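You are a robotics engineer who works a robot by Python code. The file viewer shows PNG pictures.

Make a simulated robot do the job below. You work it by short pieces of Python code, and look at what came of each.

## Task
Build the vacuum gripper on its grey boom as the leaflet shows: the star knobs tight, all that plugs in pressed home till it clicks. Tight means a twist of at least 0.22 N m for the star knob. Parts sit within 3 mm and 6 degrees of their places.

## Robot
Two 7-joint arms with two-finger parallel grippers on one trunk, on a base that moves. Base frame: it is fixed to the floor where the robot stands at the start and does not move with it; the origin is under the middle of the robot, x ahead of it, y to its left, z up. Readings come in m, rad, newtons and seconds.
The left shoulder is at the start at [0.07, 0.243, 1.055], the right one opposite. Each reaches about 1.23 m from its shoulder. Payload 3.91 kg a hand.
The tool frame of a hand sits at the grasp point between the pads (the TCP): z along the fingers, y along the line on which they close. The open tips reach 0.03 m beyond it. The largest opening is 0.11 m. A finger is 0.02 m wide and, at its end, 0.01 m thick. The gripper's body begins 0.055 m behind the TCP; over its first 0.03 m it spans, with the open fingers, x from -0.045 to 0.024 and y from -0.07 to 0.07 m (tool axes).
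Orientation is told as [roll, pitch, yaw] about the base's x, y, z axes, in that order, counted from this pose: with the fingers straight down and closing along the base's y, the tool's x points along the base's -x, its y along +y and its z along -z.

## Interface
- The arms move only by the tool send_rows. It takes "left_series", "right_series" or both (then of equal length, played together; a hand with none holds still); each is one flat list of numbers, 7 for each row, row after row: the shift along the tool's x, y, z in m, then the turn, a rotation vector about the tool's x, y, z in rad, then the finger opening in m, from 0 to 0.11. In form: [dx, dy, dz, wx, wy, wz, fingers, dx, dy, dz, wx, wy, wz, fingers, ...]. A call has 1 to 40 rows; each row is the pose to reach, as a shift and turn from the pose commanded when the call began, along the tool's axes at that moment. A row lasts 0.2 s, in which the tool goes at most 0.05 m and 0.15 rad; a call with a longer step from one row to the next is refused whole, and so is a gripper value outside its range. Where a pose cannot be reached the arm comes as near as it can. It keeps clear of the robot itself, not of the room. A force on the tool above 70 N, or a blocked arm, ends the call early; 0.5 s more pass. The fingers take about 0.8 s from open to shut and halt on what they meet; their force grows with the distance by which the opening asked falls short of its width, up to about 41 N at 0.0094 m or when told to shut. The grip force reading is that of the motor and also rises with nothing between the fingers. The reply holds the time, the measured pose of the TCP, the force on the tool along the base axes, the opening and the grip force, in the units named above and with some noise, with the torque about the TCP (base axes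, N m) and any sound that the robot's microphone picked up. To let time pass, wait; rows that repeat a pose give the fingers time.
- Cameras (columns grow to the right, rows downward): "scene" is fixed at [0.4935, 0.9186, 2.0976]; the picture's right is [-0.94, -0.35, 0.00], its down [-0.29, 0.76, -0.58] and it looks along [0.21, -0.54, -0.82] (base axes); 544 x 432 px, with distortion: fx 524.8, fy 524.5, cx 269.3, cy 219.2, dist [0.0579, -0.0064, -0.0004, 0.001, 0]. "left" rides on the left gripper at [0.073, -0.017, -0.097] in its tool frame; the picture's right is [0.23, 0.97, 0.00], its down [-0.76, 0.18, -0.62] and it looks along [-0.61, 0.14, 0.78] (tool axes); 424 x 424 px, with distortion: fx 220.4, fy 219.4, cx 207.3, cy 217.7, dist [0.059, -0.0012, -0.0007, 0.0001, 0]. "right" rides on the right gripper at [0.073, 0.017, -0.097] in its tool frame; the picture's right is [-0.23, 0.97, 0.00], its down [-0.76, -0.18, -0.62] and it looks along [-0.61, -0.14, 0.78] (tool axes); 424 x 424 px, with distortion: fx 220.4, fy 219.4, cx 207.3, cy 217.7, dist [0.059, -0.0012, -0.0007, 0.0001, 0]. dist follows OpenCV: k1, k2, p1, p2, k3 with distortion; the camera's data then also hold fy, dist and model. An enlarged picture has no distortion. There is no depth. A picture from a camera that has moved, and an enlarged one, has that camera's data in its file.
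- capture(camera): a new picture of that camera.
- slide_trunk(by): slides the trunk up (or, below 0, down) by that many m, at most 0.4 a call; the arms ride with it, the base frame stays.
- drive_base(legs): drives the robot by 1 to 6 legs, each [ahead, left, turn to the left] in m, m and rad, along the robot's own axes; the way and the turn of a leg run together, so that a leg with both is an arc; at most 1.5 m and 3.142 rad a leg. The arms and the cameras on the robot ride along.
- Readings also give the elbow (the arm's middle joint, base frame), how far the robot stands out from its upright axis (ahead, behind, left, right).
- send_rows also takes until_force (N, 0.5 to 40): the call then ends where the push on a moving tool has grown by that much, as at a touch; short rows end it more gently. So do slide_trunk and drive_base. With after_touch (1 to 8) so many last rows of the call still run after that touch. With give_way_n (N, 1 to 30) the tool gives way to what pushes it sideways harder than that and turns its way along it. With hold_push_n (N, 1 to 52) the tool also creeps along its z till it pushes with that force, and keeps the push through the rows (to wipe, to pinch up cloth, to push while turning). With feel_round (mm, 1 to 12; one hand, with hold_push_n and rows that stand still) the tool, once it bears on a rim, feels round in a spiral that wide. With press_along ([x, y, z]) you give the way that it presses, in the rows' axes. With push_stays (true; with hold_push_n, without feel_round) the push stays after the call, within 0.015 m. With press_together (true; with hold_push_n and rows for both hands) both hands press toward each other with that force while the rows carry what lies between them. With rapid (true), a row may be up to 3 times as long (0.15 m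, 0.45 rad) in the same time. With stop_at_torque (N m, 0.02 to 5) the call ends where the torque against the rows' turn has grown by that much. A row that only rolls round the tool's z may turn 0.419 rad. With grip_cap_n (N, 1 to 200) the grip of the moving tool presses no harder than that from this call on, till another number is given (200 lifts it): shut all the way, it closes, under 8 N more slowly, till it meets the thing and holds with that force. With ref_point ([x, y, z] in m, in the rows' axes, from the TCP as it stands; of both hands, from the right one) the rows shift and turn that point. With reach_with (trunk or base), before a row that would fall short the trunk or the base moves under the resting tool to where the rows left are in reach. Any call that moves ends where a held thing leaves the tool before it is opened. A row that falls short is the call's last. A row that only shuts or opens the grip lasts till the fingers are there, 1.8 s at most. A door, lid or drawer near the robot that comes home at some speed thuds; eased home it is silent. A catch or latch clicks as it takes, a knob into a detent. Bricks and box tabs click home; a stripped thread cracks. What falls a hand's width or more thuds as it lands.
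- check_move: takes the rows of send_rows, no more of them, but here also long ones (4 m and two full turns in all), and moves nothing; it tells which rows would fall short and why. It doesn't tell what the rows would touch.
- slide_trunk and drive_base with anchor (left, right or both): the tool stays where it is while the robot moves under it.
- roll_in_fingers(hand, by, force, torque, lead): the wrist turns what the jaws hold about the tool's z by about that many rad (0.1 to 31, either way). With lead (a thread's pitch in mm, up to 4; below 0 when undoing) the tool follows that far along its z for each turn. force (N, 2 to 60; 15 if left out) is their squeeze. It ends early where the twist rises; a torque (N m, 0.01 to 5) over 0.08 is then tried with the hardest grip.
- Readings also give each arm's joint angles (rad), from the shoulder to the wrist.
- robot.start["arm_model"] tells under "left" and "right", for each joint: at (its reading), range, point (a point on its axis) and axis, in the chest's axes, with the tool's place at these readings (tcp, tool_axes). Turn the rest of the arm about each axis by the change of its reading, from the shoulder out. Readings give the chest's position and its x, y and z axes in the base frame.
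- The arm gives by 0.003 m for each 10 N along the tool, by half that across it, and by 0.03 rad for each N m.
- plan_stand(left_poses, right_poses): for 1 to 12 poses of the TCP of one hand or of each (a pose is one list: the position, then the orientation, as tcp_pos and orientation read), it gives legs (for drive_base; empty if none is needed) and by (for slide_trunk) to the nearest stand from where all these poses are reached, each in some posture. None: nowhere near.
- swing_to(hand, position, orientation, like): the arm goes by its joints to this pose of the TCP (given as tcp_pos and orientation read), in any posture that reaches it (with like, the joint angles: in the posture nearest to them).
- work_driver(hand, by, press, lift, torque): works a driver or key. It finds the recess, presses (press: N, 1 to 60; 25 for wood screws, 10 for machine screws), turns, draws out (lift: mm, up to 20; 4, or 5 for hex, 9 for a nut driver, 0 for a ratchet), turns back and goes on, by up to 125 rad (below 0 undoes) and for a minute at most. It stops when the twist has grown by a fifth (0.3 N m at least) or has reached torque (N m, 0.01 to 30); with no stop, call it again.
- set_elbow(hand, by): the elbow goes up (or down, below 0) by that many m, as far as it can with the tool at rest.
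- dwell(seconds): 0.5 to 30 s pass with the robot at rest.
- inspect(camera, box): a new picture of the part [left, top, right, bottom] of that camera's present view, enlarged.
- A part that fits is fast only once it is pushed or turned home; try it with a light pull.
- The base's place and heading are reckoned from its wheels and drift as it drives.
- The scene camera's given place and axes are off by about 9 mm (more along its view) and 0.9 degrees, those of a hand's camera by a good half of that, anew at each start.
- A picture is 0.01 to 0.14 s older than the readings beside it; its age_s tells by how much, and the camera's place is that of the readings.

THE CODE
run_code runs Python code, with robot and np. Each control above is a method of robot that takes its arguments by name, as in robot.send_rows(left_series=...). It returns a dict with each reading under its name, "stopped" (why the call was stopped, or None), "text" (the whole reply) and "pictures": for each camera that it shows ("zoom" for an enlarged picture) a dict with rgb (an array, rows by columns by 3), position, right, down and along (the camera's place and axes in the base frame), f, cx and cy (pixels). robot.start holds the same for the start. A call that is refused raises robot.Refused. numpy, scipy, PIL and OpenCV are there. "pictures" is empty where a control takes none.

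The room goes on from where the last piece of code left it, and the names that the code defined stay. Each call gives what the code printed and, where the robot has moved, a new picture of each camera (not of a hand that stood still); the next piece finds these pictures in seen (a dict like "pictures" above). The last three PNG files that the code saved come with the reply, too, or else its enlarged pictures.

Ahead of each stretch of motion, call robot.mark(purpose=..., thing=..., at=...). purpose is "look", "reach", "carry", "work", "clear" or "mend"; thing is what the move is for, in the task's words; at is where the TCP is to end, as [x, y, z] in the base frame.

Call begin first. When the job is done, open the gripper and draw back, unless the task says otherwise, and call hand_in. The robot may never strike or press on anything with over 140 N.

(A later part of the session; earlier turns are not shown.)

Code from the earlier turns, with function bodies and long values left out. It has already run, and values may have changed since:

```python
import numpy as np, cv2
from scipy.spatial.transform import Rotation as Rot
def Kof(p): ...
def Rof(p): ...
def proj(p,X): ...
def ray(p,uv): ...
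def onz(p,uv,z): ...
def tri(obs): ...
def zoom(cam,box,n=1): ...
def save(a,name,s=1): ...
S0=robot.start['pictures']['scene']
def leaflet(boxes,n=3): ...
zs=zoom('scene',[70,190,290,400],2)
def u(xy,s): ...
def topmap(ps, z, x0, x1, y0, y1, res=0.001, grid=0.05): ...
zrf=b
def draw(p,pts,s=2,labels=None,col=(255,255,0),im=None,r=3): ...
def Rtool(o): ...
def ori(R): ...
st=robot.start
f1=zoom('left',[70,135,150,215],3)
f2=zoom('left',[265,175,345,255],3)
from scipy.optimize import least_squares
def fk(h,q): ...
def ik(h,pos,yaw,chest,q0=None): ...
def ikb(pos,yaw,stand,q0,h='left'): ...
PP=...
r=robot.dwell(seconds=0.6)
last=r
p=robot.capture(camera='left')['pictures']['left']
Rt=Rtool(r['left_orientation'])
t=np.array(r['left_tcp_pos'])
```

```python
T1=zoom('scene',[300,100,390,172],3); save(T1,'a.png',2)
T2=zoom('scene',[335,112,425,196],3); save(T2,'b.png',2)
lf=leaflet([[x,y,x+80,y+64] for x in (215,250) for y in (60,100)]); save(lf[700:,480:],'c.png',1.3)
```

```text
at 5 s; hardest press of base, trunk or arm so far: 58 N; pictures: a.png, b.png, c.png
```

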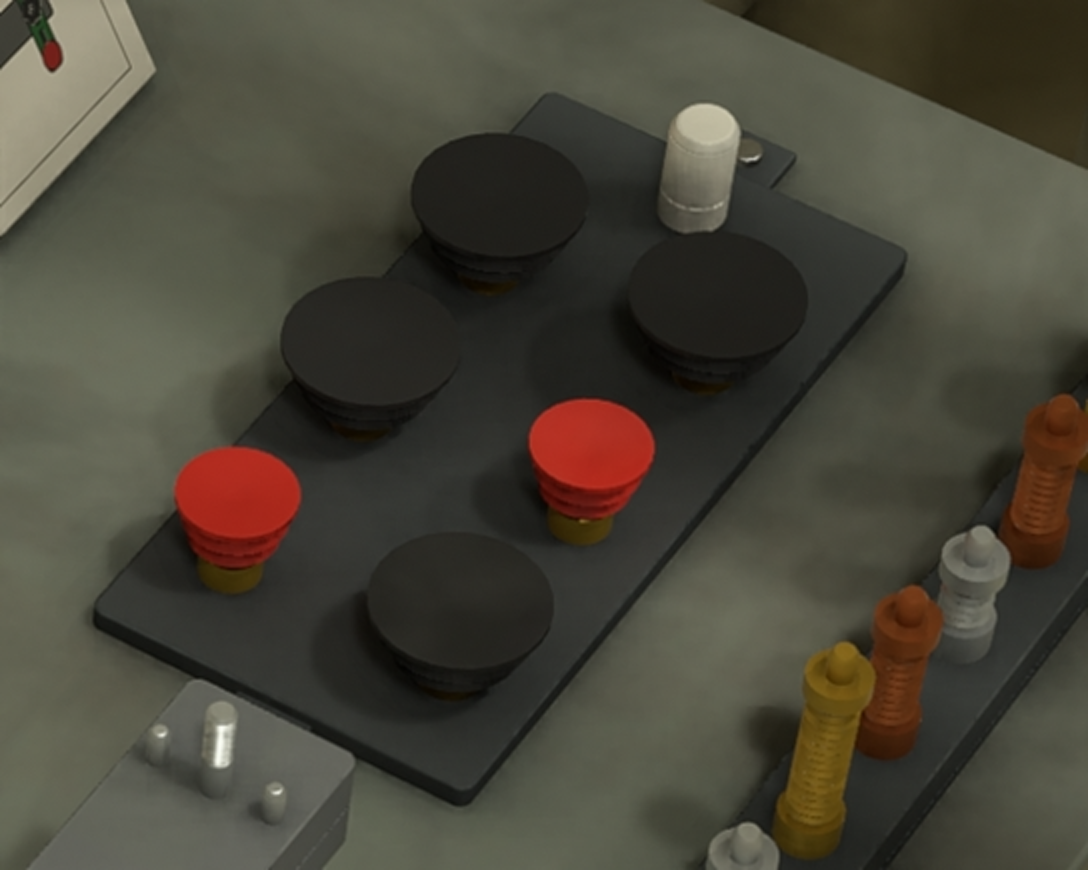

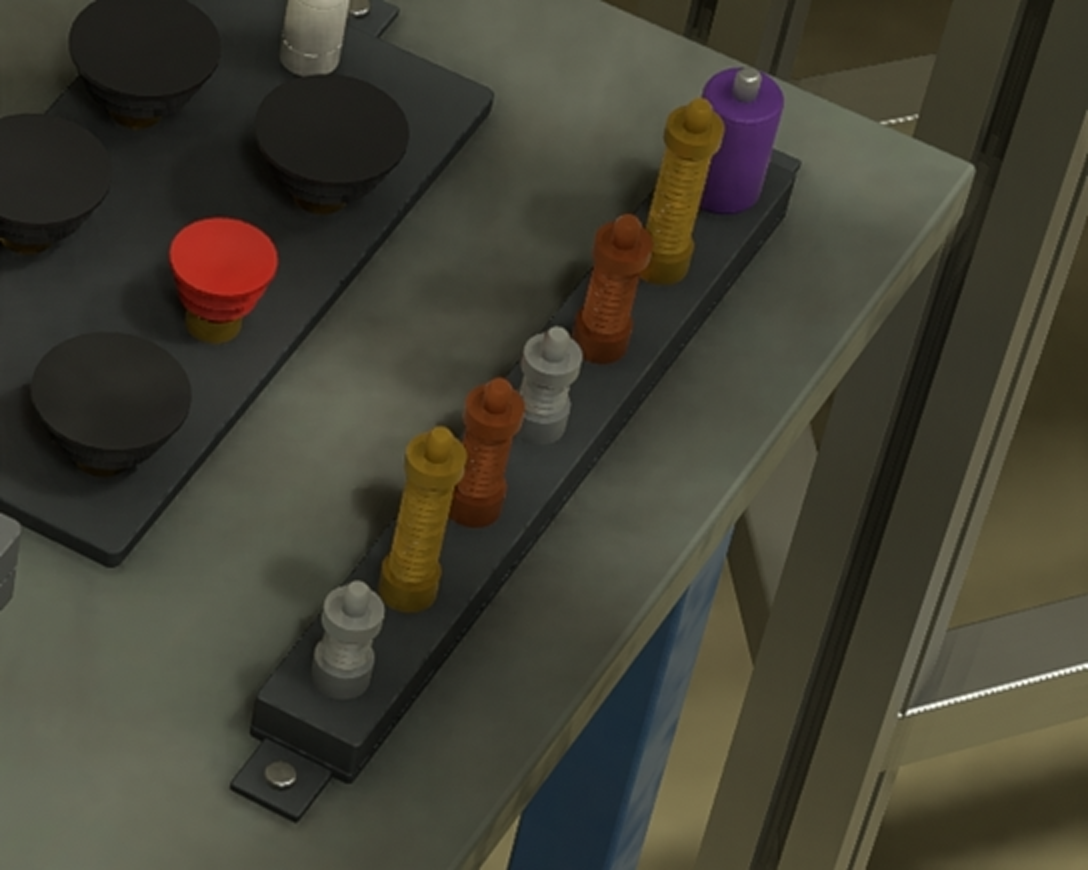

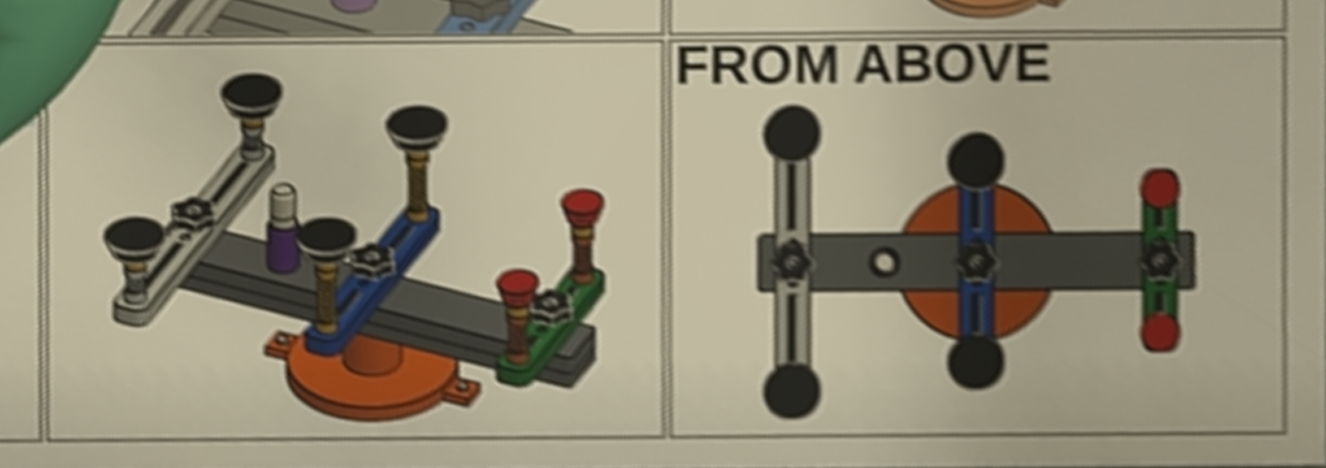

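```python
from scipy.ndimage import map_coordinates, gaussian_filter
MOUNT0_t=np.array([0.073,-0.017,-0.097])
MOUNT0_R=Rot.from_matrix(np.array([[0.2268,0.9739,0.0],[-0.7615,0.1773,-0.6235],[-0.6072,0.1414,0.7818]]).T).as_matrix() # cam->tool
mount=np.zeros(6); scn=np.zeros(6)
VIEWS={}; OBS=[]; LM={}
def campose(v,m=None,dv=None,s=None):
    V=VIEWS[v]
    if V['cam']=='scene':
        s=scn if s is None else s
        return V['t']+s[:3], Rot.from_rotvec(s[3:]).as_matrix()@V['R']
    m=mount if m is None else m; dv=V['d'] if dv is None else dv
    Rt=Rot.from_rotvec(dv[3:]).as_matrix()@V['R']; t=V['t']+dv[:3]
    return t+Rt@(MOUNT0_t+m[:3]), Rt@Rot.from_rotvec(m[3:]).as_matrix()@MOUNT0_R
def toolpose(v):
    V=VIEWS[v]; return V['t']+V['d'][:3], Rot.from_rotvec(V['d'][3:]).as_matrix()@V['R']
def fix(p,v):
    t,R=campose(v); q=dict(p); q['position']=t; q['right'],q['down'],q['along']=R.T; q['view']=v; return q
VIEWS['S']=dict(cam='scene',t=S0['position'].copy(),R=Rot.from_matrix(Rof(S0).T).as_matrix())
def newview(name,r):
    p=robot.capture(camera='left')['pictures']['left']
    R1=Rtool(r['left_orientation']); t1=np.array(r['left_tcp_pos'])
    R2=Rot.from_matrix(Rof(p).T).as_matrix()@MOUNT0_R.T
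    R=Rot.from_matrix([R1,R2]).mean().as_matrix(); t2=p['position']-R@MOUNT0_t
    VIEWS[name]=dict(cam='left',t=(t1+t2)/2,R=R,d=np.zeros(6),pic=p,w=r['left_grip_width'])
    return fix(p,name)
def camof(v): return VIEWS[v]['cam']
def full(v): return fix(S0 if v=='S' else VIEWS[v]['pic'],v)
def around(v,X,size=70,n=2):
    P=full(v); uv=proj(P,X)[0]; h,w=P['rgb'].shape[:2]
    sx=size*w/h; sy=size
    x0=np.clip(uv[0]-sx/2,0,w-sx); y0=np.clip(uv[1]-sy/2,0,h-sy)
    return fix(zoom(camof(v),[x0,y0,x0+sx,y0+sy],n),v)
def rect(p,X,half,N=240):
    X=np.array(X,float); res=2*half/N
    g=(np.arange(N)-(N-1)/2)*res
    A,Bq=np.meshgrid(-g,-g,indexing='ij')
    P=np.c_[A.ravel()+X[0],Bq.ravel()+X[1],np.full(A.size,X[2])]
    c=(P-p['position'])@Rof(p).T; n=c[:,:2]/c[:,2:]
    d=np.array(p.get('dist',np.zeros(5)),float); r2=(n**2).sum(1); n=n*(1+d[0]*r2+d[1]*r2**2)[:,None]
    uv=n*np.array([p['f'],p.get('fy',p['f'])])+np.array([p['cx'],p['cy']])
    return cv2.remap(p['rgb'],uv[:,0].reshape(N,N).astype(np.float32),uv[:,1].reshape(N,N).astype(np.float32),cv2.INTER_CUBIC),res
def r2w(X,res,N,col,row): return np.array([X[0]-(row-(N-1)/2)*res,X[1]-(col-(N-1)/2)*res,X[2]])
def circfit(p,X,rad,search=0.004,sign=1,rtol=0.2,arc=None,N=240):
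    half=rad*(1+rtol)+search+0.001
    im,res=rect(p,X,half,N); 
    sg=max(1.0,0.7*np.linalg.norm(np.array(X)-p['position'])/p['f']/res)
    g=gaussian_filter(np.log(im.astype(float)+12),(sg,sg,0))
    gy=np.gradient(g,axis=0); gx=np.gradient(g,axis=1)
    th=np.linspace(0,2*np.pi,72,endpoint=False)
    if arc is not None: # world azimuth centre, half width
        az=np.arctan2(-np.cos(th),-np.sin(th)); th=th[np.abs((az-arc[0]+np.pi)%(2*np.pi)-np.pi)<=arc[1]]
    cs,sn=np.cos(th),np.sin(th)
    def rg(x,y):
        G=np.stack([map_coordinates(gx[...,k],[y,x],order=1)*cs+map_coordinates(gy[...,k],[y,x],order=1)*sn for k in range(3)],-1)
        return np.linalg.norm(G,axis=-1) if sign==0 else sign*G.mean(-1)
    c0=(N-1)/2; S=search/res; o=np.linspace(-S,S,31); best=(-1e9,)
    OX,OY=np.meshgrid(o,o); OX=OX.ravel();OY=OY.ravel()
    for rr in np.linspace(1-rtol,1+rtol,9 if rtol>0 else 1)*rad/res:
        G=rg(c0+OX[:,None]+rr*cs,c0+OY[:,None]+rr*sn); sc=(np.sign(G)*np.sqrt(np.abs(G))).mean(1); i=sc.argmax()
        if sc[i]>best[0]: best=(sc[i],c0+OX[i],c0+OY[i],rr)
    x=np.array(best[1:])
    for it in range(3):
        w=max(3,S/12,x[2]*0.08); dr=np.linspace(-w,w,41)
        G=rg(x[0]+(x[2]+dr[:,None])*cs,x[1]+(x[2]+dr[:,None])*sn); k=G.argmax(0); wt=np.clip(G.max(0),0,None); wt=np.sqrt(np.minimum(wt/(np.median(wt)+1e-9),1))
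        ex=x[0]+(x[2]+dr[k])*cs; ey=x[1]+(x[2]+dr[k])*sn
        s=least_squares(lambda a:np.r_[wt*(np.hypot(ex-a[0],ey-a[1])-a[2]),(a[2]-rad/res)*(30 if rtol==0 else 0)],x,loss='soft_l1',f_scale=0.7); x=s.x
    dbg=(255*(im/255.)**0.7).astype(np.uint8)
    for a in np.linspace(0,2*np.pi,24,endpoint=False): cv2.circle(dbg,(int((x[0]+x[2]*np.cos(a))*16),int((x[1]+x[2]*np.sin(a))*16)),12,(255,0,255),-1,cv2.LINE_AA,4)
    cv2.drawMarker(dbg,(int(round(x[0])),int(round(x[1]))),(0,255,255),cv2.MARKER_CROSS,8,1)
    return r2w(X,res,N,x[0],x[1]),x[2]*res,dbg
def montage(ims,name,cols=5):
    h=max(i.shape[0] for i in ims); w=max(i.shape[1] for i in ims); cols=min(cols,len(ims))
    out=np.zeros((h*((len(ims)+cols-1)//cols),w*cols,3),np.uint8)
    for k,i in enumerate(ims): out[(k//cols)*h:(k//cols)*h+i.shape[0],(k%cols)*w:(k%cols)*w+i.shape[1]]=i
    save(out,name)
def addobs(v,name,X,sig=None):
    t,R=campose(v); c=R.T@(np.array(X)-t)
    global OBS
    OBS=[o for o in OBS if not(o[0]==v and o[1]==name)]
    OBS.append((v,name,c[:2]/c[2],sig or (0.00015 if v=='S' else 0.0008)))
    if name not in LM: LM[name]=np.array(X,float)
def dropobs(v,*names):
    global OBS
    OBS=[o for o in OBS if not(o[0]==v and o[1] in names)]
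def meas(v,items,fn='a.png',search=0.004,add=True):
    ims=[];out={}
    for it in items:
        name,rad=it[0],it[1]; kw=dict(it[2]) if len(it)>2 else {}
        X=np.array(kw.pop('X') if 'X' in kw else LM[name],float); kw.setdefault('search',search)
        P=full(v); dist=np.linalg.norm(X-P['position']); size=max(70,int(2.6*(rad+kw['search'])/dist*P['f']))
        p=around(v,X,min(size,420))
        c,rr,dbg=circfit(p,X,rad,**kw); cv2.putText(dbg,name,(3,14),0,0.5,(255,255,0),1); ims.append(dbg); out[name]=c
        print(v,name,c,'r %.2f'%(rr*1e3),'shift',np.round((c-X)[:2]*1e3,2))
        if add: addobs(v,name,c)
    montage(ims,fn); return out
V1=newview('V1',last)
LM.update(wN=np.array([1.005,.202,.82]),wC=np.array([1.116,.2175,.82]),wF=np.array([1.227,.233,.82]),bN=np.array([1.078,.405,.82]),bC=np.array([1.162,.384,.82]),bF=np.array([1.246,.363,.82]),gN=np.array([.793,.582,.82]),gC=np.array([.8525,.563,.82]),gF=np.array([.912,.544,.82]),kA=np.array([1.098,.009,.825]),kC=np.array([.797,.358,.825]),hole=np.array([.7856,.1152,.896]))
for k in ('kA','kC'): LM[k]=onz(S0,proj(S0,[LM[k][0],LM[k][1],.82]),.825)[0]
LM['hole']=onz(zs,u((927,116),2),.896)[0]
meas('S',[(k,0.0045) for k in ('wN','wC','wF','bN','bC','bF','gN','gC','gF','kA','kC','hole')],'a.png')
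meas('V1',[(k,0.0045) for k in ('wN','wC','wF','bF','gF','kA','kC','hole')],'b.png',search=0.014)
```

```text
S wN [1.006  0.2017 0.82  ] r 5.12 shift [ 1.03 -0.31]
S wC [1.1169 0.2178 0.82  ] r 4.43 shift [0.85 0.27]
S wF [1.2275 0.2336 0.82  ] r 5.10 shift [0.48 0.56]
S bN [1.0776 0.4059 0.82  ] r 5.17 shift [-0.45  0.86]
S bC [1.162  0.3848 0.82  ] r 4.44 shift [-0.01  0.83]
S bF [1.2464 0.3636 0.82  ] r 5.11 shift [0.37 0.57]
S gN [0.793  0.5821 0.82  ] r 5.26 shift [-0.02  0.08]
S gC [0.8527 0.5634 0.82  ] r 4.53 shift [0.22 0.38]
S gF [0.9123 0.5447 0.82  ] r 5.21 shift [0.33 0.68]
S kA [1.0968 0.0128 0.825 ] r 4.09 shift [1.17 0.31]
S kC [0.792  0.3574 0.825 ] r 3.78 shift [-3.81 -2.8 ]
S hole [0.7884 0.1139 0.896 ] r 5.09 shift [-0.72  0.76]
V1 wN [1.0046 0.2068 0.82  ] r 5.08 shift [-0.36  4.75]
V1 wC [1.115  0.2212 0.82  ] r 4.42 shift [-1.05  3.69]
V1 wF [1.2251 0.2356 0.82  ] r 4.96 shift [-1.93  2.6 ]
V1 bF [1.2448 0.3647 0.82  ] r 4.89 shift [-1.24  1.66]
V1 gF [0.9135 0.5492 0.82  ] r 5.04 shift [1.49 5.23]
V1 kA [1.093  0.0156 0.825 ] r 4.21 shift [-2.6   3.12]
V1 kC [0.7976 0.361  0.825 ] r 4.31 shift [1.78 0.85]
V1 hole [0.7893 0.1165 0.896 ] r 4.82 shift [0.19 3.34]
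at 5 s; hardest press of base, trunk or arm so far: 58 N; pictures: a.png, b.png
```

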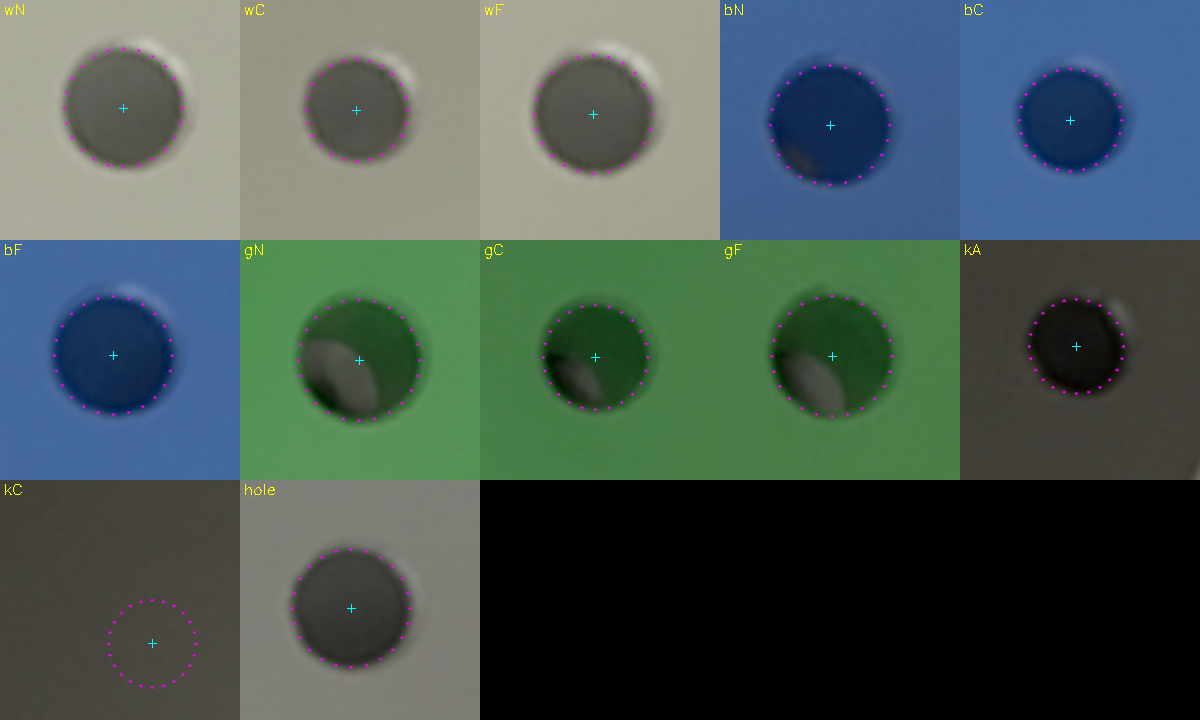

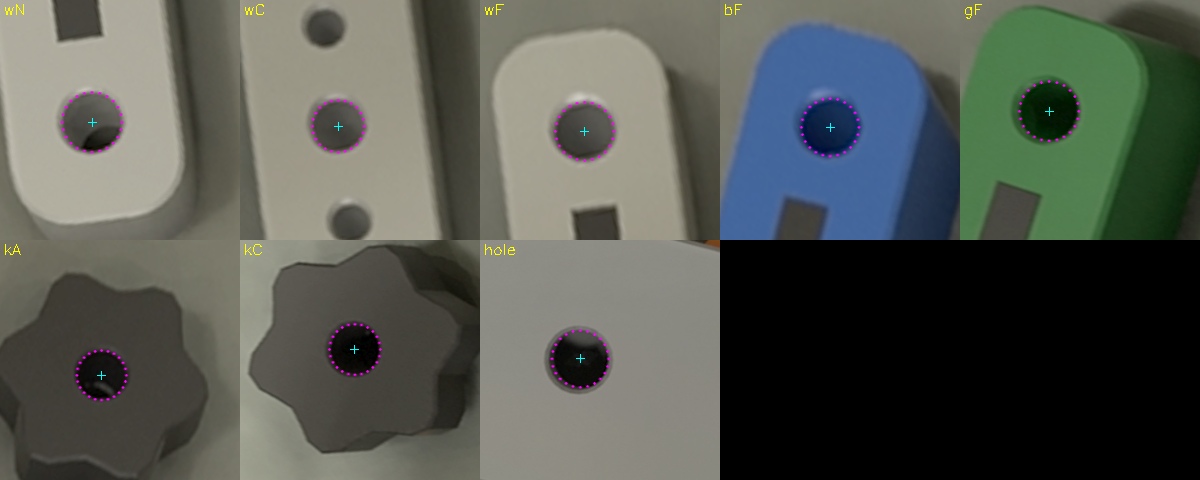

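```python
dropobs('S','kC')
c,rr,d1=circfit(fix(zs,'S'),LM['kC'],0.0042,0.006); addobs('S','kC',c,0.0003)
FOBS=[]
def addf(p,uv,sx,sy,w):
    c=Rof(p)@ray(p,uv)[0]; FOBS.append((c[:2]/c[2],sx,sy,w))
addf(f1,u((555,212),2),1,-1,.11);addf(f1,u((558,508),2),-1,-1,.11);addf(f2,u((335,172),2),1,1,.11);addf(f2,u((200,411),2),-1,1,.11)
fpar=np.zeros(3); EXTRA=[]
def BA(verbose=True):
    global mount,scn,fpar
    vs=[v for v in VIEWS if v!='S' and any(o[0]==v for o in OBS)]
    ls=[l for l in LM if any(o[1]==l for o in OBS)]
    vi={v:15+6*i for i,v in enumerate(vs)}; li={l:15+6*len(vs)+3*i for i,l in enumerate(ls)}
    x0=np.r_[mount,scn,fpar,np.concatenate([VIEWS[v]['d'] for v in vs]),np.concatenate([LM[l] for l in ls])]
    idx=np.array([li[o[1]] for o in OBS]); ov=[o[0] for o in OBS]; on=np.array([o[2] for o in OBS]); osg=np.array([o[3] for o in OBS])
    grp={v:np.array([i for i,a in enumerate(ov) if a==v],int) for v in vs+['S']}
    z0=np.array([LM[l][2] for l in ls])
    def res(x,split=False):
        m=x[:6];s=x[6:12];fp=x[12:15]
        X=x[idx[:,None]+np.arange(3)]; e=np.zeros((len(OBS),2))
        for v,g in grp.items():
            t,R=campose(v,m,None if v=='S' else x[vi[v]:vi[v]+6],s)
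            c=(X[g]-t)@R; e[g]=(c[:,:2]/c[:,2:]-on[g])
        Rm=Rot.from_rotvec(m[3:]).as_matrix()@MOUNT0_R; fe=[]
        for n,sx,sy,w in FOBS:
            c=Rm.T@(np.array([sx*(0.01+fp[0]),sy*(w/2+fp[1]),0.03+fp[2]])-MOUNT0_t-m[:3]); fe+=list((c[:2]/c[2]-n)/0.002)
        if split: return e,np.array(fe)
        pr=[m[:3]/.004,m[3:]/.008,s[:3]/.01,s[3:]/.015,fp/0.0007]+[x[vi[v]:vi[v]+6]/np.array([.0006]*3+[.0012]*3)/VIEWS[v].get('loose',1) for v in vs]
        G=lambda l:x[li[l]:li[l]+3]
        ex=[np.atleast_1d(f(G)) for f in EXTRA]
        zs_=(x[[li[l]+2 for l in ls]]-z0)/0.05
        return np.concatenate([(e/osg[:,None]).ravel(),fe,zs_]+pr+ex)
    s=least_squares(res,x0,x_scale=0.001,loss='soft_l1',f_scale=2.0,max_nfev=40)
    x=s.x; mount=x[:6].copy(); scn=x[6:12].copy(); fpar=x[12:15].copy()
    for v in vs: VIEWS[v]['d']=x[vi[v]:vi[v]+6].copy()
    for l in ls: LM[l]=x[li[l]:li[l]+3].copy()
    e,fe=res(x,True); sd=np.sqrt(np.diag(np.linalg.pinv(s.jac.T@s.jac)))
    if verbose:
        print('mount',np.round(mount*1e3,2),'sd',np.round(sd[:6]*1e3,2));print('scene',np.round(scn*1e3,1),'fpar',np.round(fpar*1e3,2),'fres',np.round(fe,1))
        for v in vs[-4:]: print(v,np.round(VIEWS[v]['d']*1e3,2))
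        print('rms',np.sqrt(((e/osg[:,None])**2).mean()),'outliers',[(o[0],o[1],np.round(a/o[3],1)) for o,a in zip(OBS,e) if np.abs(a/o[3]).max()>2.5])
    return {l:sd[li[l]:li[l]+3] for l in ls}
def show(sd,*names):
    for l in (names or sd): print(l,LM[l],np.round(sd[l]*1e3,1))
EXTRA.append(lambda G:np.array([G(k)[2]-G('wC')[2] for k in ('wN','wF','bN','bC','bF','gN','gC','gF')])/0.0002)
EXTRA.append(lambda G:(G('kA')[2]-G('kC')[2])/0.0002)
sd=BA(); show(sd)
a=around('V1',[.806,.19,.91]); save(a,'a.png',2); Z1=a
b=around('S',[.75,-.04,.91]); save(b,'b.png',2); Z2=b
```

```text
mount [ 0.08 -1.69  1.79  1.6  -6.64  2.07] sd [0.96 0.68 1.63 3.31 3.8  3.09]
scene [-1.2  4.  -6.7  1.6 -7.9 -7.3] fpar [-0.29  0.25 -0.1 ] fres [ 0.1 -0.2 -0.1  0.1 -0.1  0.1  0.   0. ]
V1 [ 0.   -0.01  0.03 -0.05 -0.14  0.05]
rms 0.1667634268770766 outliers []
wN [1.0094 0.2043 0.8167] [2.7 1.9 5.2]
wC [1.1208 0.219  0.8167] [3.6 2.1 5.2]
wF [1.2321 0.2334 0.8167] [4.5 2.4 5.2]
bN [1.0829 0.4074 0.8167] [3.4 3.2 5.2]
bC [1.1675 0.3855 0.8167] [4.  3.1 5.2]
bF [1.2522 0.3633 0.8167] [4.7 3.1 5.2]
gN [0.799  0.5863 0.8167] [2.1 4.4 5.2]
gC [0.8587 0.5671 0.8167] [2.3 4.3 5.2]
gF [0.9182 0.5478 0.8167] [2.5 4.1 5.2]
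kA [1.101  0.0113 0.8175] [3.5 2.  5.2]
kC [0.8016 0.3613 0.8175] [1.9 2.6 5.2]
hole [0.792  0.1145 0.8857] [1.7 1.1 4.8]
at 5 s; hardest press of base, trunk or arm so far: 58 N; pictures: a.png, b.png
```

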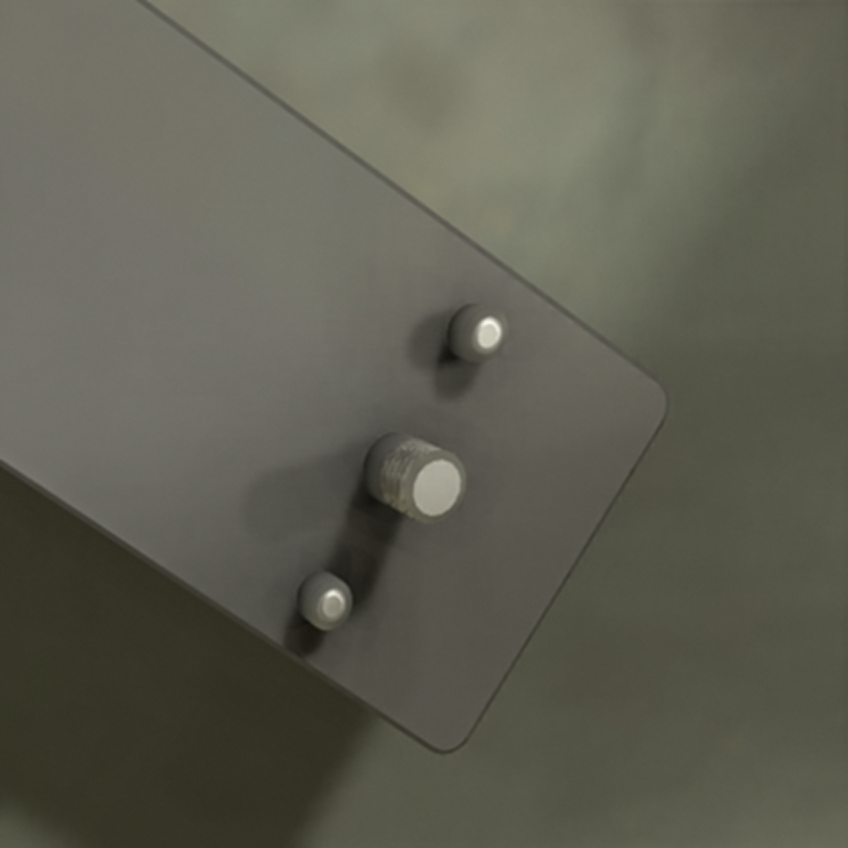

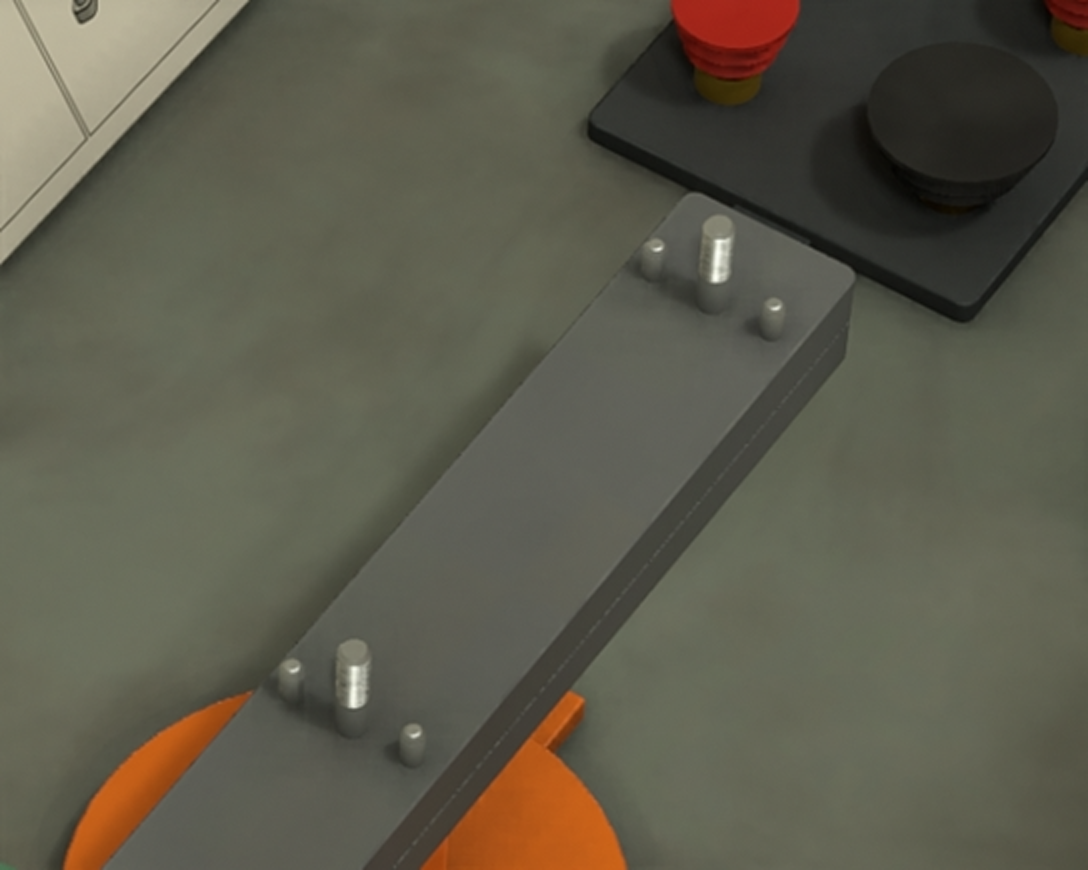

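```python
def pick(p,name,xy,z,s=2,sig=None):
    q=fix(p,p['view']); X=onz(q,u(xy,s),LM[name][2] if name in LM else z)[0]; addobs(p['view'],name,X,sig); return X
pick(Z1,'sW',(436,487),.912);pick(Z1,'pWn',(487,332),.896);pick(Z1,'pWf',(333,605),.896)
pick(fix(zs,'S'),'sW',(858,174),.912,sig=0.0005)
for n,xy,z_ in (('sG',(718,226),.912),('sB',(353,651),.912),('pGf',(654,246),.896),('pGn',(774,305),.896),('pBf',(291,666),.896),('pBn',(413,731),.896)): pick(Z2,n,xy,z_,sig=0.0003)
EXTRA.append(lambda G:np.r_[G('sG')[2]-G('sW')[2],G('sB')[2]-G('sW')[2],[G(k)[2]-G('pWn')[2] for k in ('pWf','pBn','pBf','pGn','pGf')]]/0.0002)
EXTRA.append(lambda G:np.concatenate([((G('p'+k+'n')+G('p'+k+'f'))/2-G('s'+k))[:2] for k in 'WBG'])/0.0001)
EXTRA.append(lambda G:np.r_[((G('sW')+G('sG'))/2-G('sB'))[:2],((G('sW')+G('sB'))/2-G('hole'))[:2]]/0.0002)
sd=BA(); show(sd)

CMD=dict(p=np.array([0.872,0.1092,1.2427]),yaw=0.004,tilt=np.zeros(2),g=0.11)
def Rcmd(yaw,tilt): return Rot.from_rotvec([tilt[0],tilt[1],0]).as_matrix()@Rtool([0,0,yaw])
def mkrows(poses):
    Rc=Rcmd(CMD['yaw'],CMD['tilt']); out=[]
    for p,yaw,tilt,g in poses:
        d=Rc.T@(np.array(p)-CMD['p']); w=Rot.from_matrix(Rc.T@Rcmd(yaw,tilt)).as_rotvec(); n=np.linalg.norm(w)
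        if n>1e-9:
            c=[w+k*2*np.pi*w/n for k in (-1,0,1)]; w=min(c,key=lambda a:abs(a[2]+(yaw-CMD['yaw'])))
        out+=list(d)+list(w)+[float(g)]
    return [float(x) for x in out]
def path(wps,yaw=None,g=None,tilt=None,vmax=0.04,wmax=0.14,blend=0.03,yspan=(0,1),gspan=(0,0.7),acc=0.012):
    # straight legs with rounded corners, eased at both ends
    P=[CMD['p']]+[np.array(w,float) for w in wps]; pts=[P[0]]
    for i in range(1,len(P)-1):
        a,b=P[i-1]-P[i],P[i+1]-P[i]; la,lb=np.linalg.norm(a),np.linalg.norm(b)
        A=P[i]+a/la*min(blend,la*(0.5 if i>1 else 0.7)); Bq=P[i]+b/lb*min(blend,lb*(0.5 if i<len(P)-2 else 0.7))
        pts+=[(1-t)**2*A+2*t*(1-t)*P[i]+t*t*Bq for t in np.linspace(0,1,12)]
    pts=np.array(pts+[P[-1]]); s=np.r_[0,np.cumsum(np.linalg.norm(np.diff(pts,axis=0),axis=1)+1e-9)]; L=s[-1]
    yaw=CMD['yaw'] if yaw is None else yaw; g=CMD['g'] if g is None else g; tilt=CMD['tilt'] if tilt is None else np.array(tilt)
    dy=yaw-CMD['yaw']
    vm=min(vmax/L,wmax*(yspan[1]-yspan[0])/max(abs(dy),1e-9),1); a=min(acc/L,vm/2.5)
    ta=min(vm/a,np.sqrt(1/a)); vp=a*ta; T=ta+1/vp; n=int(np.ceil(T-1e-6))
    def S(t): return 0.5*a*t*t if t<ta else (1-0.5*a*(T-t)**2 if t>T-ta else vp*(t-ta/2))
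    out=[]
    for k in range(1,n+1):
        f=S(T*k/n); fy=np.clip((f-yspan[0])/(yspan[1]-yspan[0]),0,1); fg=np.clip((f-gspan[0])/(gspan[1]-gspan[0]),0,1)
        gg=CMD['g']+(g-CMD['g'])*fg if abs(g-CMD['g'])>0.04 else (g if f>=gspan[0] else CMD['g'])
        out.append((np.array([np.interp(f*L,s,pts[:,j]) for j in range(3)]),CMD['yaw']+dy*fy,CMD['tilt']+(tilt-CMD['tilt'])*f,gg))
    return out
def brief(r):
    skip=('right_','left_elbow','trunk travel','robot x','stands out','chest','hardest','stops so')
    print(' | '.join(l for l in r['text'].split('\n') if not l.startswith(skip)))
def sync(r,g=None):
    CMD['p']=np.array(r['left_tcp_pos']); y=r['left_orientation'][2]; CMD['yaw']=y+2*np.pi*np.round((CMD['yaw']-y)/(2*np.pi))
    R=Rtool(r['left_orientation'])@Rtool([0,0,y]).T; CMD['tilt']=Rot.from_matrix(R).as_rotvec()[:2]
    if g is not None: CMD['g']=g
def run(poses,**kw):
    global last
    r=robot.send_rows(left_series=mkrows(poses),**kw); last=r; brief(r)
    p,yaw,tilt,g=poses[-1]; CMD.update(p=np.array(p,float),yaw=yaw,tilt=np.array(tilt,float),g=g)
    if r['stopped'] or 'hold_push_n' in kw: sync(r)
    print('   cmd',CMD['p'],round(CMD['yaw'],4),CMD['tilt'],'meas-cmd mm',np.round((np.array(r['left_tcp_pos'])-CMD['p'])*1e3,1),'chest z',r['chest position'][2])
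    return r
def check(poses): print(robot.check_move(left_series=mkrows(poses))['text'])
def az(a,b): d=LM[b]-LM[a]; return np.arctan2(d[1],d[0])
yw=az('wN','wF')+np.pi; print(yw)
ps=path([[LM['wC'][0],LM['wC'][1],0.92]],yaw=yw,g=0.06); print(len(ps)); check(ps)
```

```text
mount [ 0.05 -1.66  1.86  1.78 -6.69  2.1 ] sd [0.94 0.66 1.61 3.17 3.5  3.04]
scene [-0.8  4.9 -5.8  1.3 -7.3 -7.2] fpar [-0.29  0.22 -0.08] fres [ 0.1 -0.2 -0.1  0.1 -0.1  0.1  0.   0. ]
V1 [ 0.   -0.02  0.02 -0.06 -0.14  0.06]
rms 0.20134364191894902 outliers []
wN [1.0097 0.2042 0.8162] [2.6 1.8 5. ]
wC [1.1211 0.219  0.8162] [3.4 2.  5. ]
wF [1.2325 0.2335 0.8162] [4.3 2.3 5. ]
bN [1.0831 0.4076 0.8162] [3.3 3.1 5. ]
bC [1.1678 0.3857 0.8162] [3.9 3.  5. ]
bF [1.2526 0.3635 0.8162] [4.6 3.  5. ]
gN [0.799  0.5866 0.8162] [2.1 4.3 5. ]
gC [0.8588 0.5673 0.8162] [2.2 4.2 5. ]
gF [0.9184 0.5481 0.8162] [2.4 4.  5. ]
kA [1.1013 0.0112 0.817 ] [3.4 2.  4.9]
kC [0.8017 0.3614 0.8171] [1.9 2.6 4.9]
hole [0.792  0.1145 0.8856] [1.6 1.1 4.4]
sW [0.8119 0.1916 0.9144] [1.5 1.3 4.3]
pWn [0.7954 0.1957 0.8966] [1.6 1.4 4.4]
pWf [0.8283 0.1875 0.8966] [1.5 1.3 4.4]
sG [ 0.732  -0.1166  0.9144] [1.9 2.3 4.3]
sB [0.772  0.0374 0.9144] [1.6 1.3 4.3]
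pGf [ 0.7486 -0.1208  0.8966] [1.9 2.4 4.4]
pGn [ 0.7154 -0.1125  0.8966] [2.  2.3 4.4]
pBf [0.7885 0.0333 0.8966] [1.7 1.4 4.4]
pBn [0.7555 0.0416 0.8966] [1.7 1.3 4.4]
3.2721755527749683
26
every row is in reach
at 5 s; hardest press of base, trunk or arm so far: 58 N; pictures: scene
```

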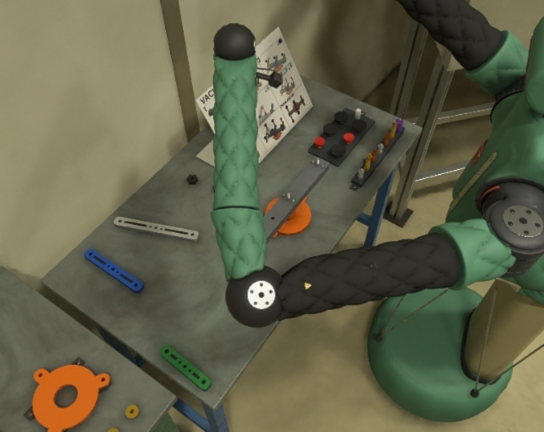

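```python
robot.mark(purpose='reach',thing='white bar',at=[1.121,0.219,0.838])
r=run(ps)
V2=newview('V2',r)
```

```text
time_s: 11.5 | left_tcp_pos: [1.1185, 0.2197, 0.9198] | left_orientation: [-0.001, -0.003, -3.013] | left_force: [-0.4, 0.5, 0.4] | left_wrist_torque: [0.0, -0.01, -0.02] | left_grip_width: 0.0601 | left_finger_force: 0.1 | left_joint angles: [1.527, 0.637, -1.604, 1.272, -1.592, 1.496, 0.761] | left joints allow a turn about the tool's z of: [3.665, -2.269]
   cmd [1.1211 0.219  0.92  ] 3.2722 [0. 0.] meas-cmd mm [-2.6  0.7 -0.2] chest z 1.1748
at 12 s; hardest press of base, trunk or arm so far: 58 N; pictures: scene, left
```

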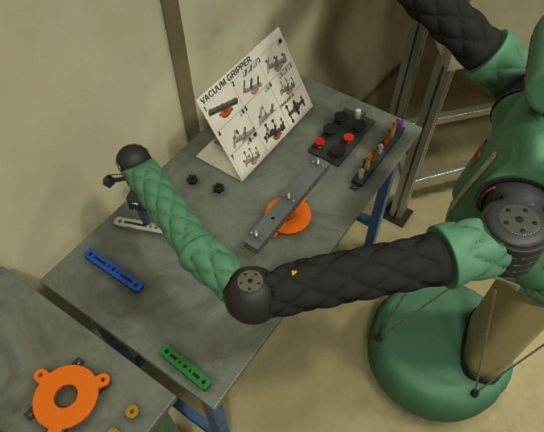

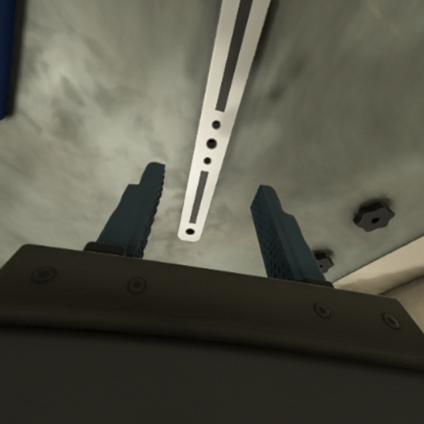

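```python
LM['kB']=np.array([1.008,0.012,0.817])
meas('S',[('kB',.0042),('kC',.0042)],'c.png',search=0.007)
meas('V2',[('wC',.0044),('wN',.005),('kA',.0042)],'a.png',search=0.006)
Z3=around('S',LM['sW']); 
f3=around('V2',toolpose('V2')[0]+[0,0.03,-0.03]); f4=around('V2',toolpose('V2')[0]+[0,-0.03,-0.03])
montage([cv2.resize(x['rgb'],None,fx=2,fy=2,interpolation=cv2.INTER_CUBIC) for x in (f3,f4)],'b.png')
save(Z3,'d.png',2)
print(VIEWS['V2']['t'])
```

```text
S kB [1.0093 0.0147 0.817 ] r 4.16 shift [1.3  2.65]
S kC [0.8026 0.3667 0.8171] r 3.59 shift [0.96 5.37]
V2 wC [1.1211 0.219  0.8162] r 4.43 shift [-0.06  0.08]
V2 wN [1.01   0.2046 0.8162] r 5.69 shift [0.31 0.4 ]
V2 kA [1.102  0.0141 0.817 ] r 4.16 shift [0.69 2.92]
[1.1195 0.2199 0.9201]
at 12 s; hardest press of base, trunk or arm so far: 58 N; pictures: a.png, b.png, d.png
```

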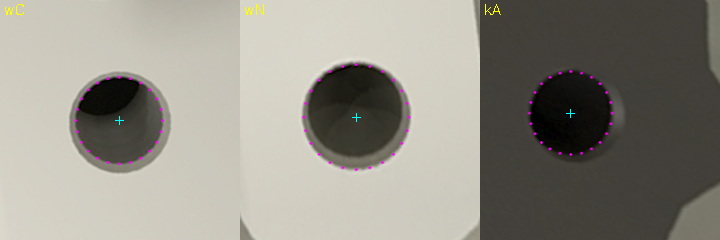

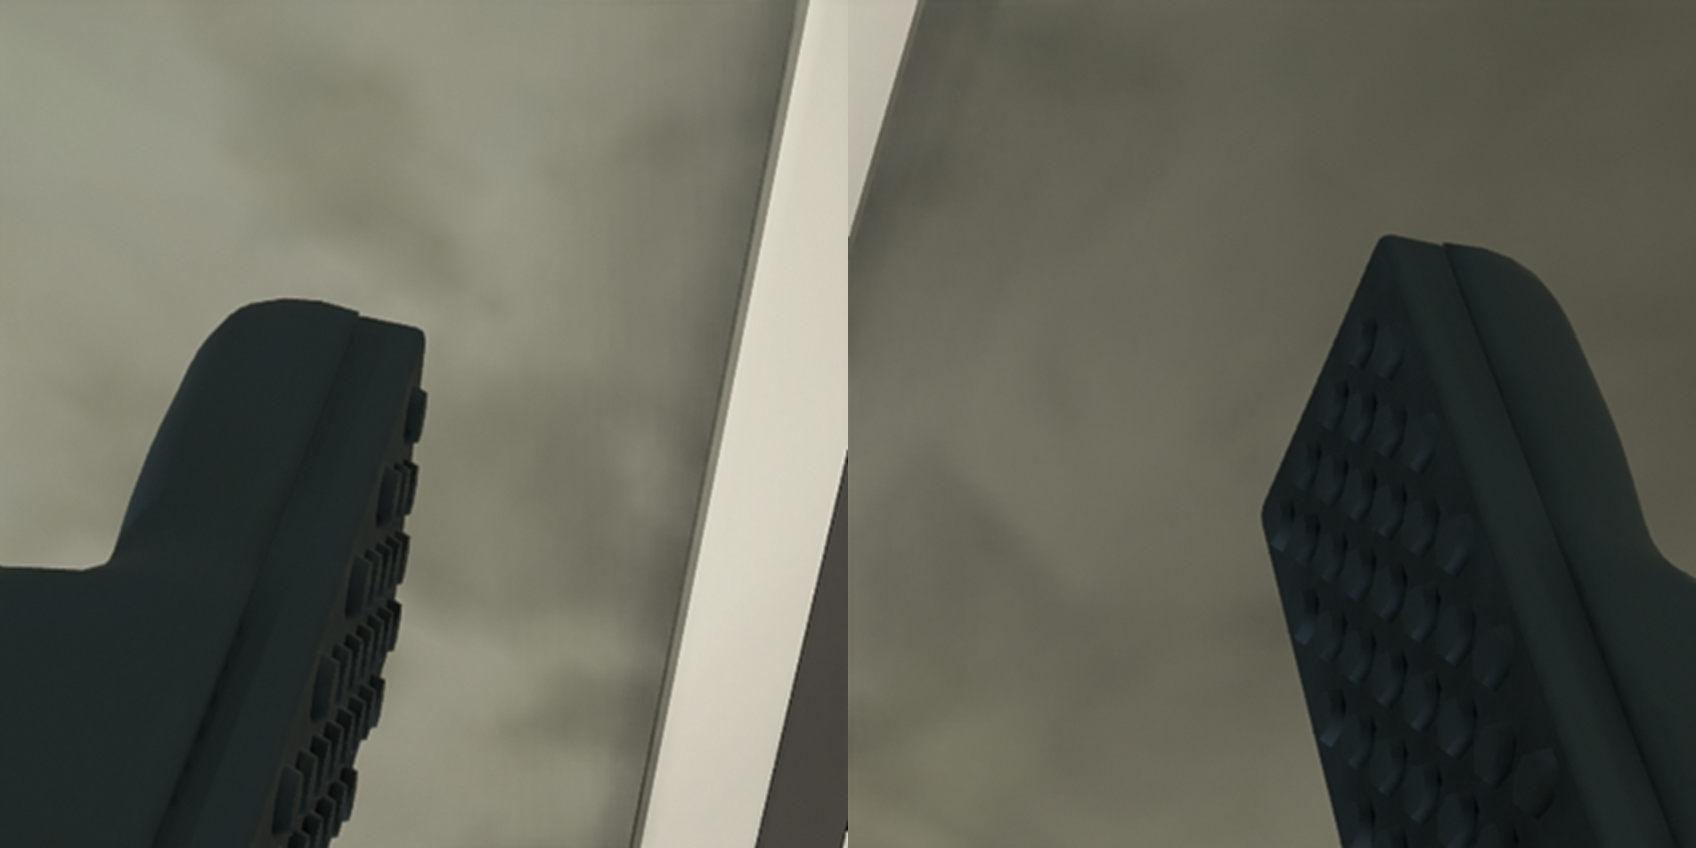

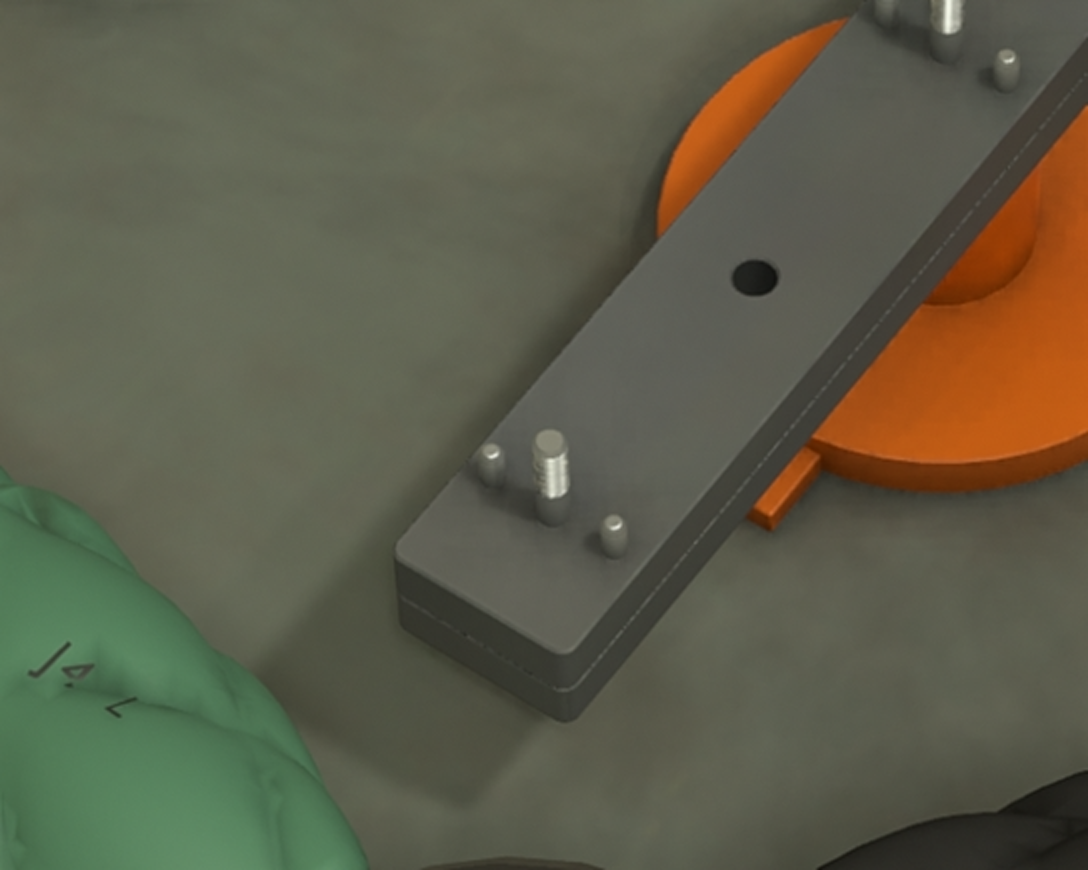

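```python
c,rr,d1=circfit(fix(zs,'S'),LM['kC'],0.0042,0.006); addobs('S','kC',c,0.0003)
meas('V2',[('wN',.005,dict(rtol=0.03,search=0.002))],'a.png')
pick(Z3,'sW',(550,443),0,sig=0.0003);pick(Z3,'pWf',(491,451),0,sig=0.0003);pick(Z3,'pWn',(615,521),0,sig=0.0003)
addf(f3,u((427,329),2),1,-1,.06); addf(f4,u((1384-848,232),2),1,1,.06); addf(f4,u((1259-848,516),2),-1,1,.06)
EXTRA.append(lambda G:(G('kB')[2]-G('kC')[2])/0.0002)
sd=BA(); show(sd,'wC','bC','gC','kA','kB','kC','sW','hole')
p=around('S',LM['gN'],40); 
d=(LM['gN']-LM['gF']); d/=np.linalg.norm(d); n=np.cross([0,0,1],d)
pts=[LM['gN']+d*a+n*b+[0,0,c] for a,b in ((0,-0.015),(-0.02,-0.015),(0.016,0)) for c in (0.0007,-0.0093,-0.0113,-0.0133,-0.0153)]
save(draw(p,pts,2,r=2),'b.png')
p=around('V2',LM['kA'],70); save(draw(p,[LM['kA']+[0.0,0.02,c] for c in (0.0007,-0.0093,-0.0113,-0.0133,-0.0153)],2,r=2),'c.png')
```

```text
V2 wN [1.0107 0.2048 0.8162] r 5.08 shift [1.05 0.53]
mount [ 0.89 -1.9   0.36  1.55 -5.94  2.22] sd [0.69 0.36 1.06 1.82 2.55 2.12]
scene [-4.   9.  -3.4  0.6 -8.2 -7.6] fpar [-0.2   0.9  -0.03] fres [ 0.1  0.  -0.1  0.2 -0.2  0.3  0.   0.1  0.3 -0.3 -0.1 -0.1  0.1 -0.1]
V1 [-0.1  -0.11 -0.24 -0.39 -0.08  0.02]
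V2 [ 0.11  0.08  0.25 -0.35 -0.03 -0.  ]
rms 0.22776689187931862 outliers []
wC [1.1211 0.2191 0.8149] [0.7 0.6 1.6]
bC [1.168  0.3865 0.8149] [1.  0.9 1.6]
gC [0.8578 0.5691 0.8149] [1.2 1.3 1.6]
kA [1.1014 0.0103 0.8154] [0.8 0.8 1.5]
kB [1.009  0.0139 0.8154] [0.8 0.9 1.5]
kC [0.8004 0.3624 0.8154] [1.  1.  1.5]
sW [0.8107 0.1918 0.9133] [0.7 0.7 1.8]
hole [0.7907 0.1144 0.8842] [0.8 0.7 1.8]
at 12 s; hardest press of base, trunk or arm so far: 58 N; pictures: a.png, b.png, c.png
```

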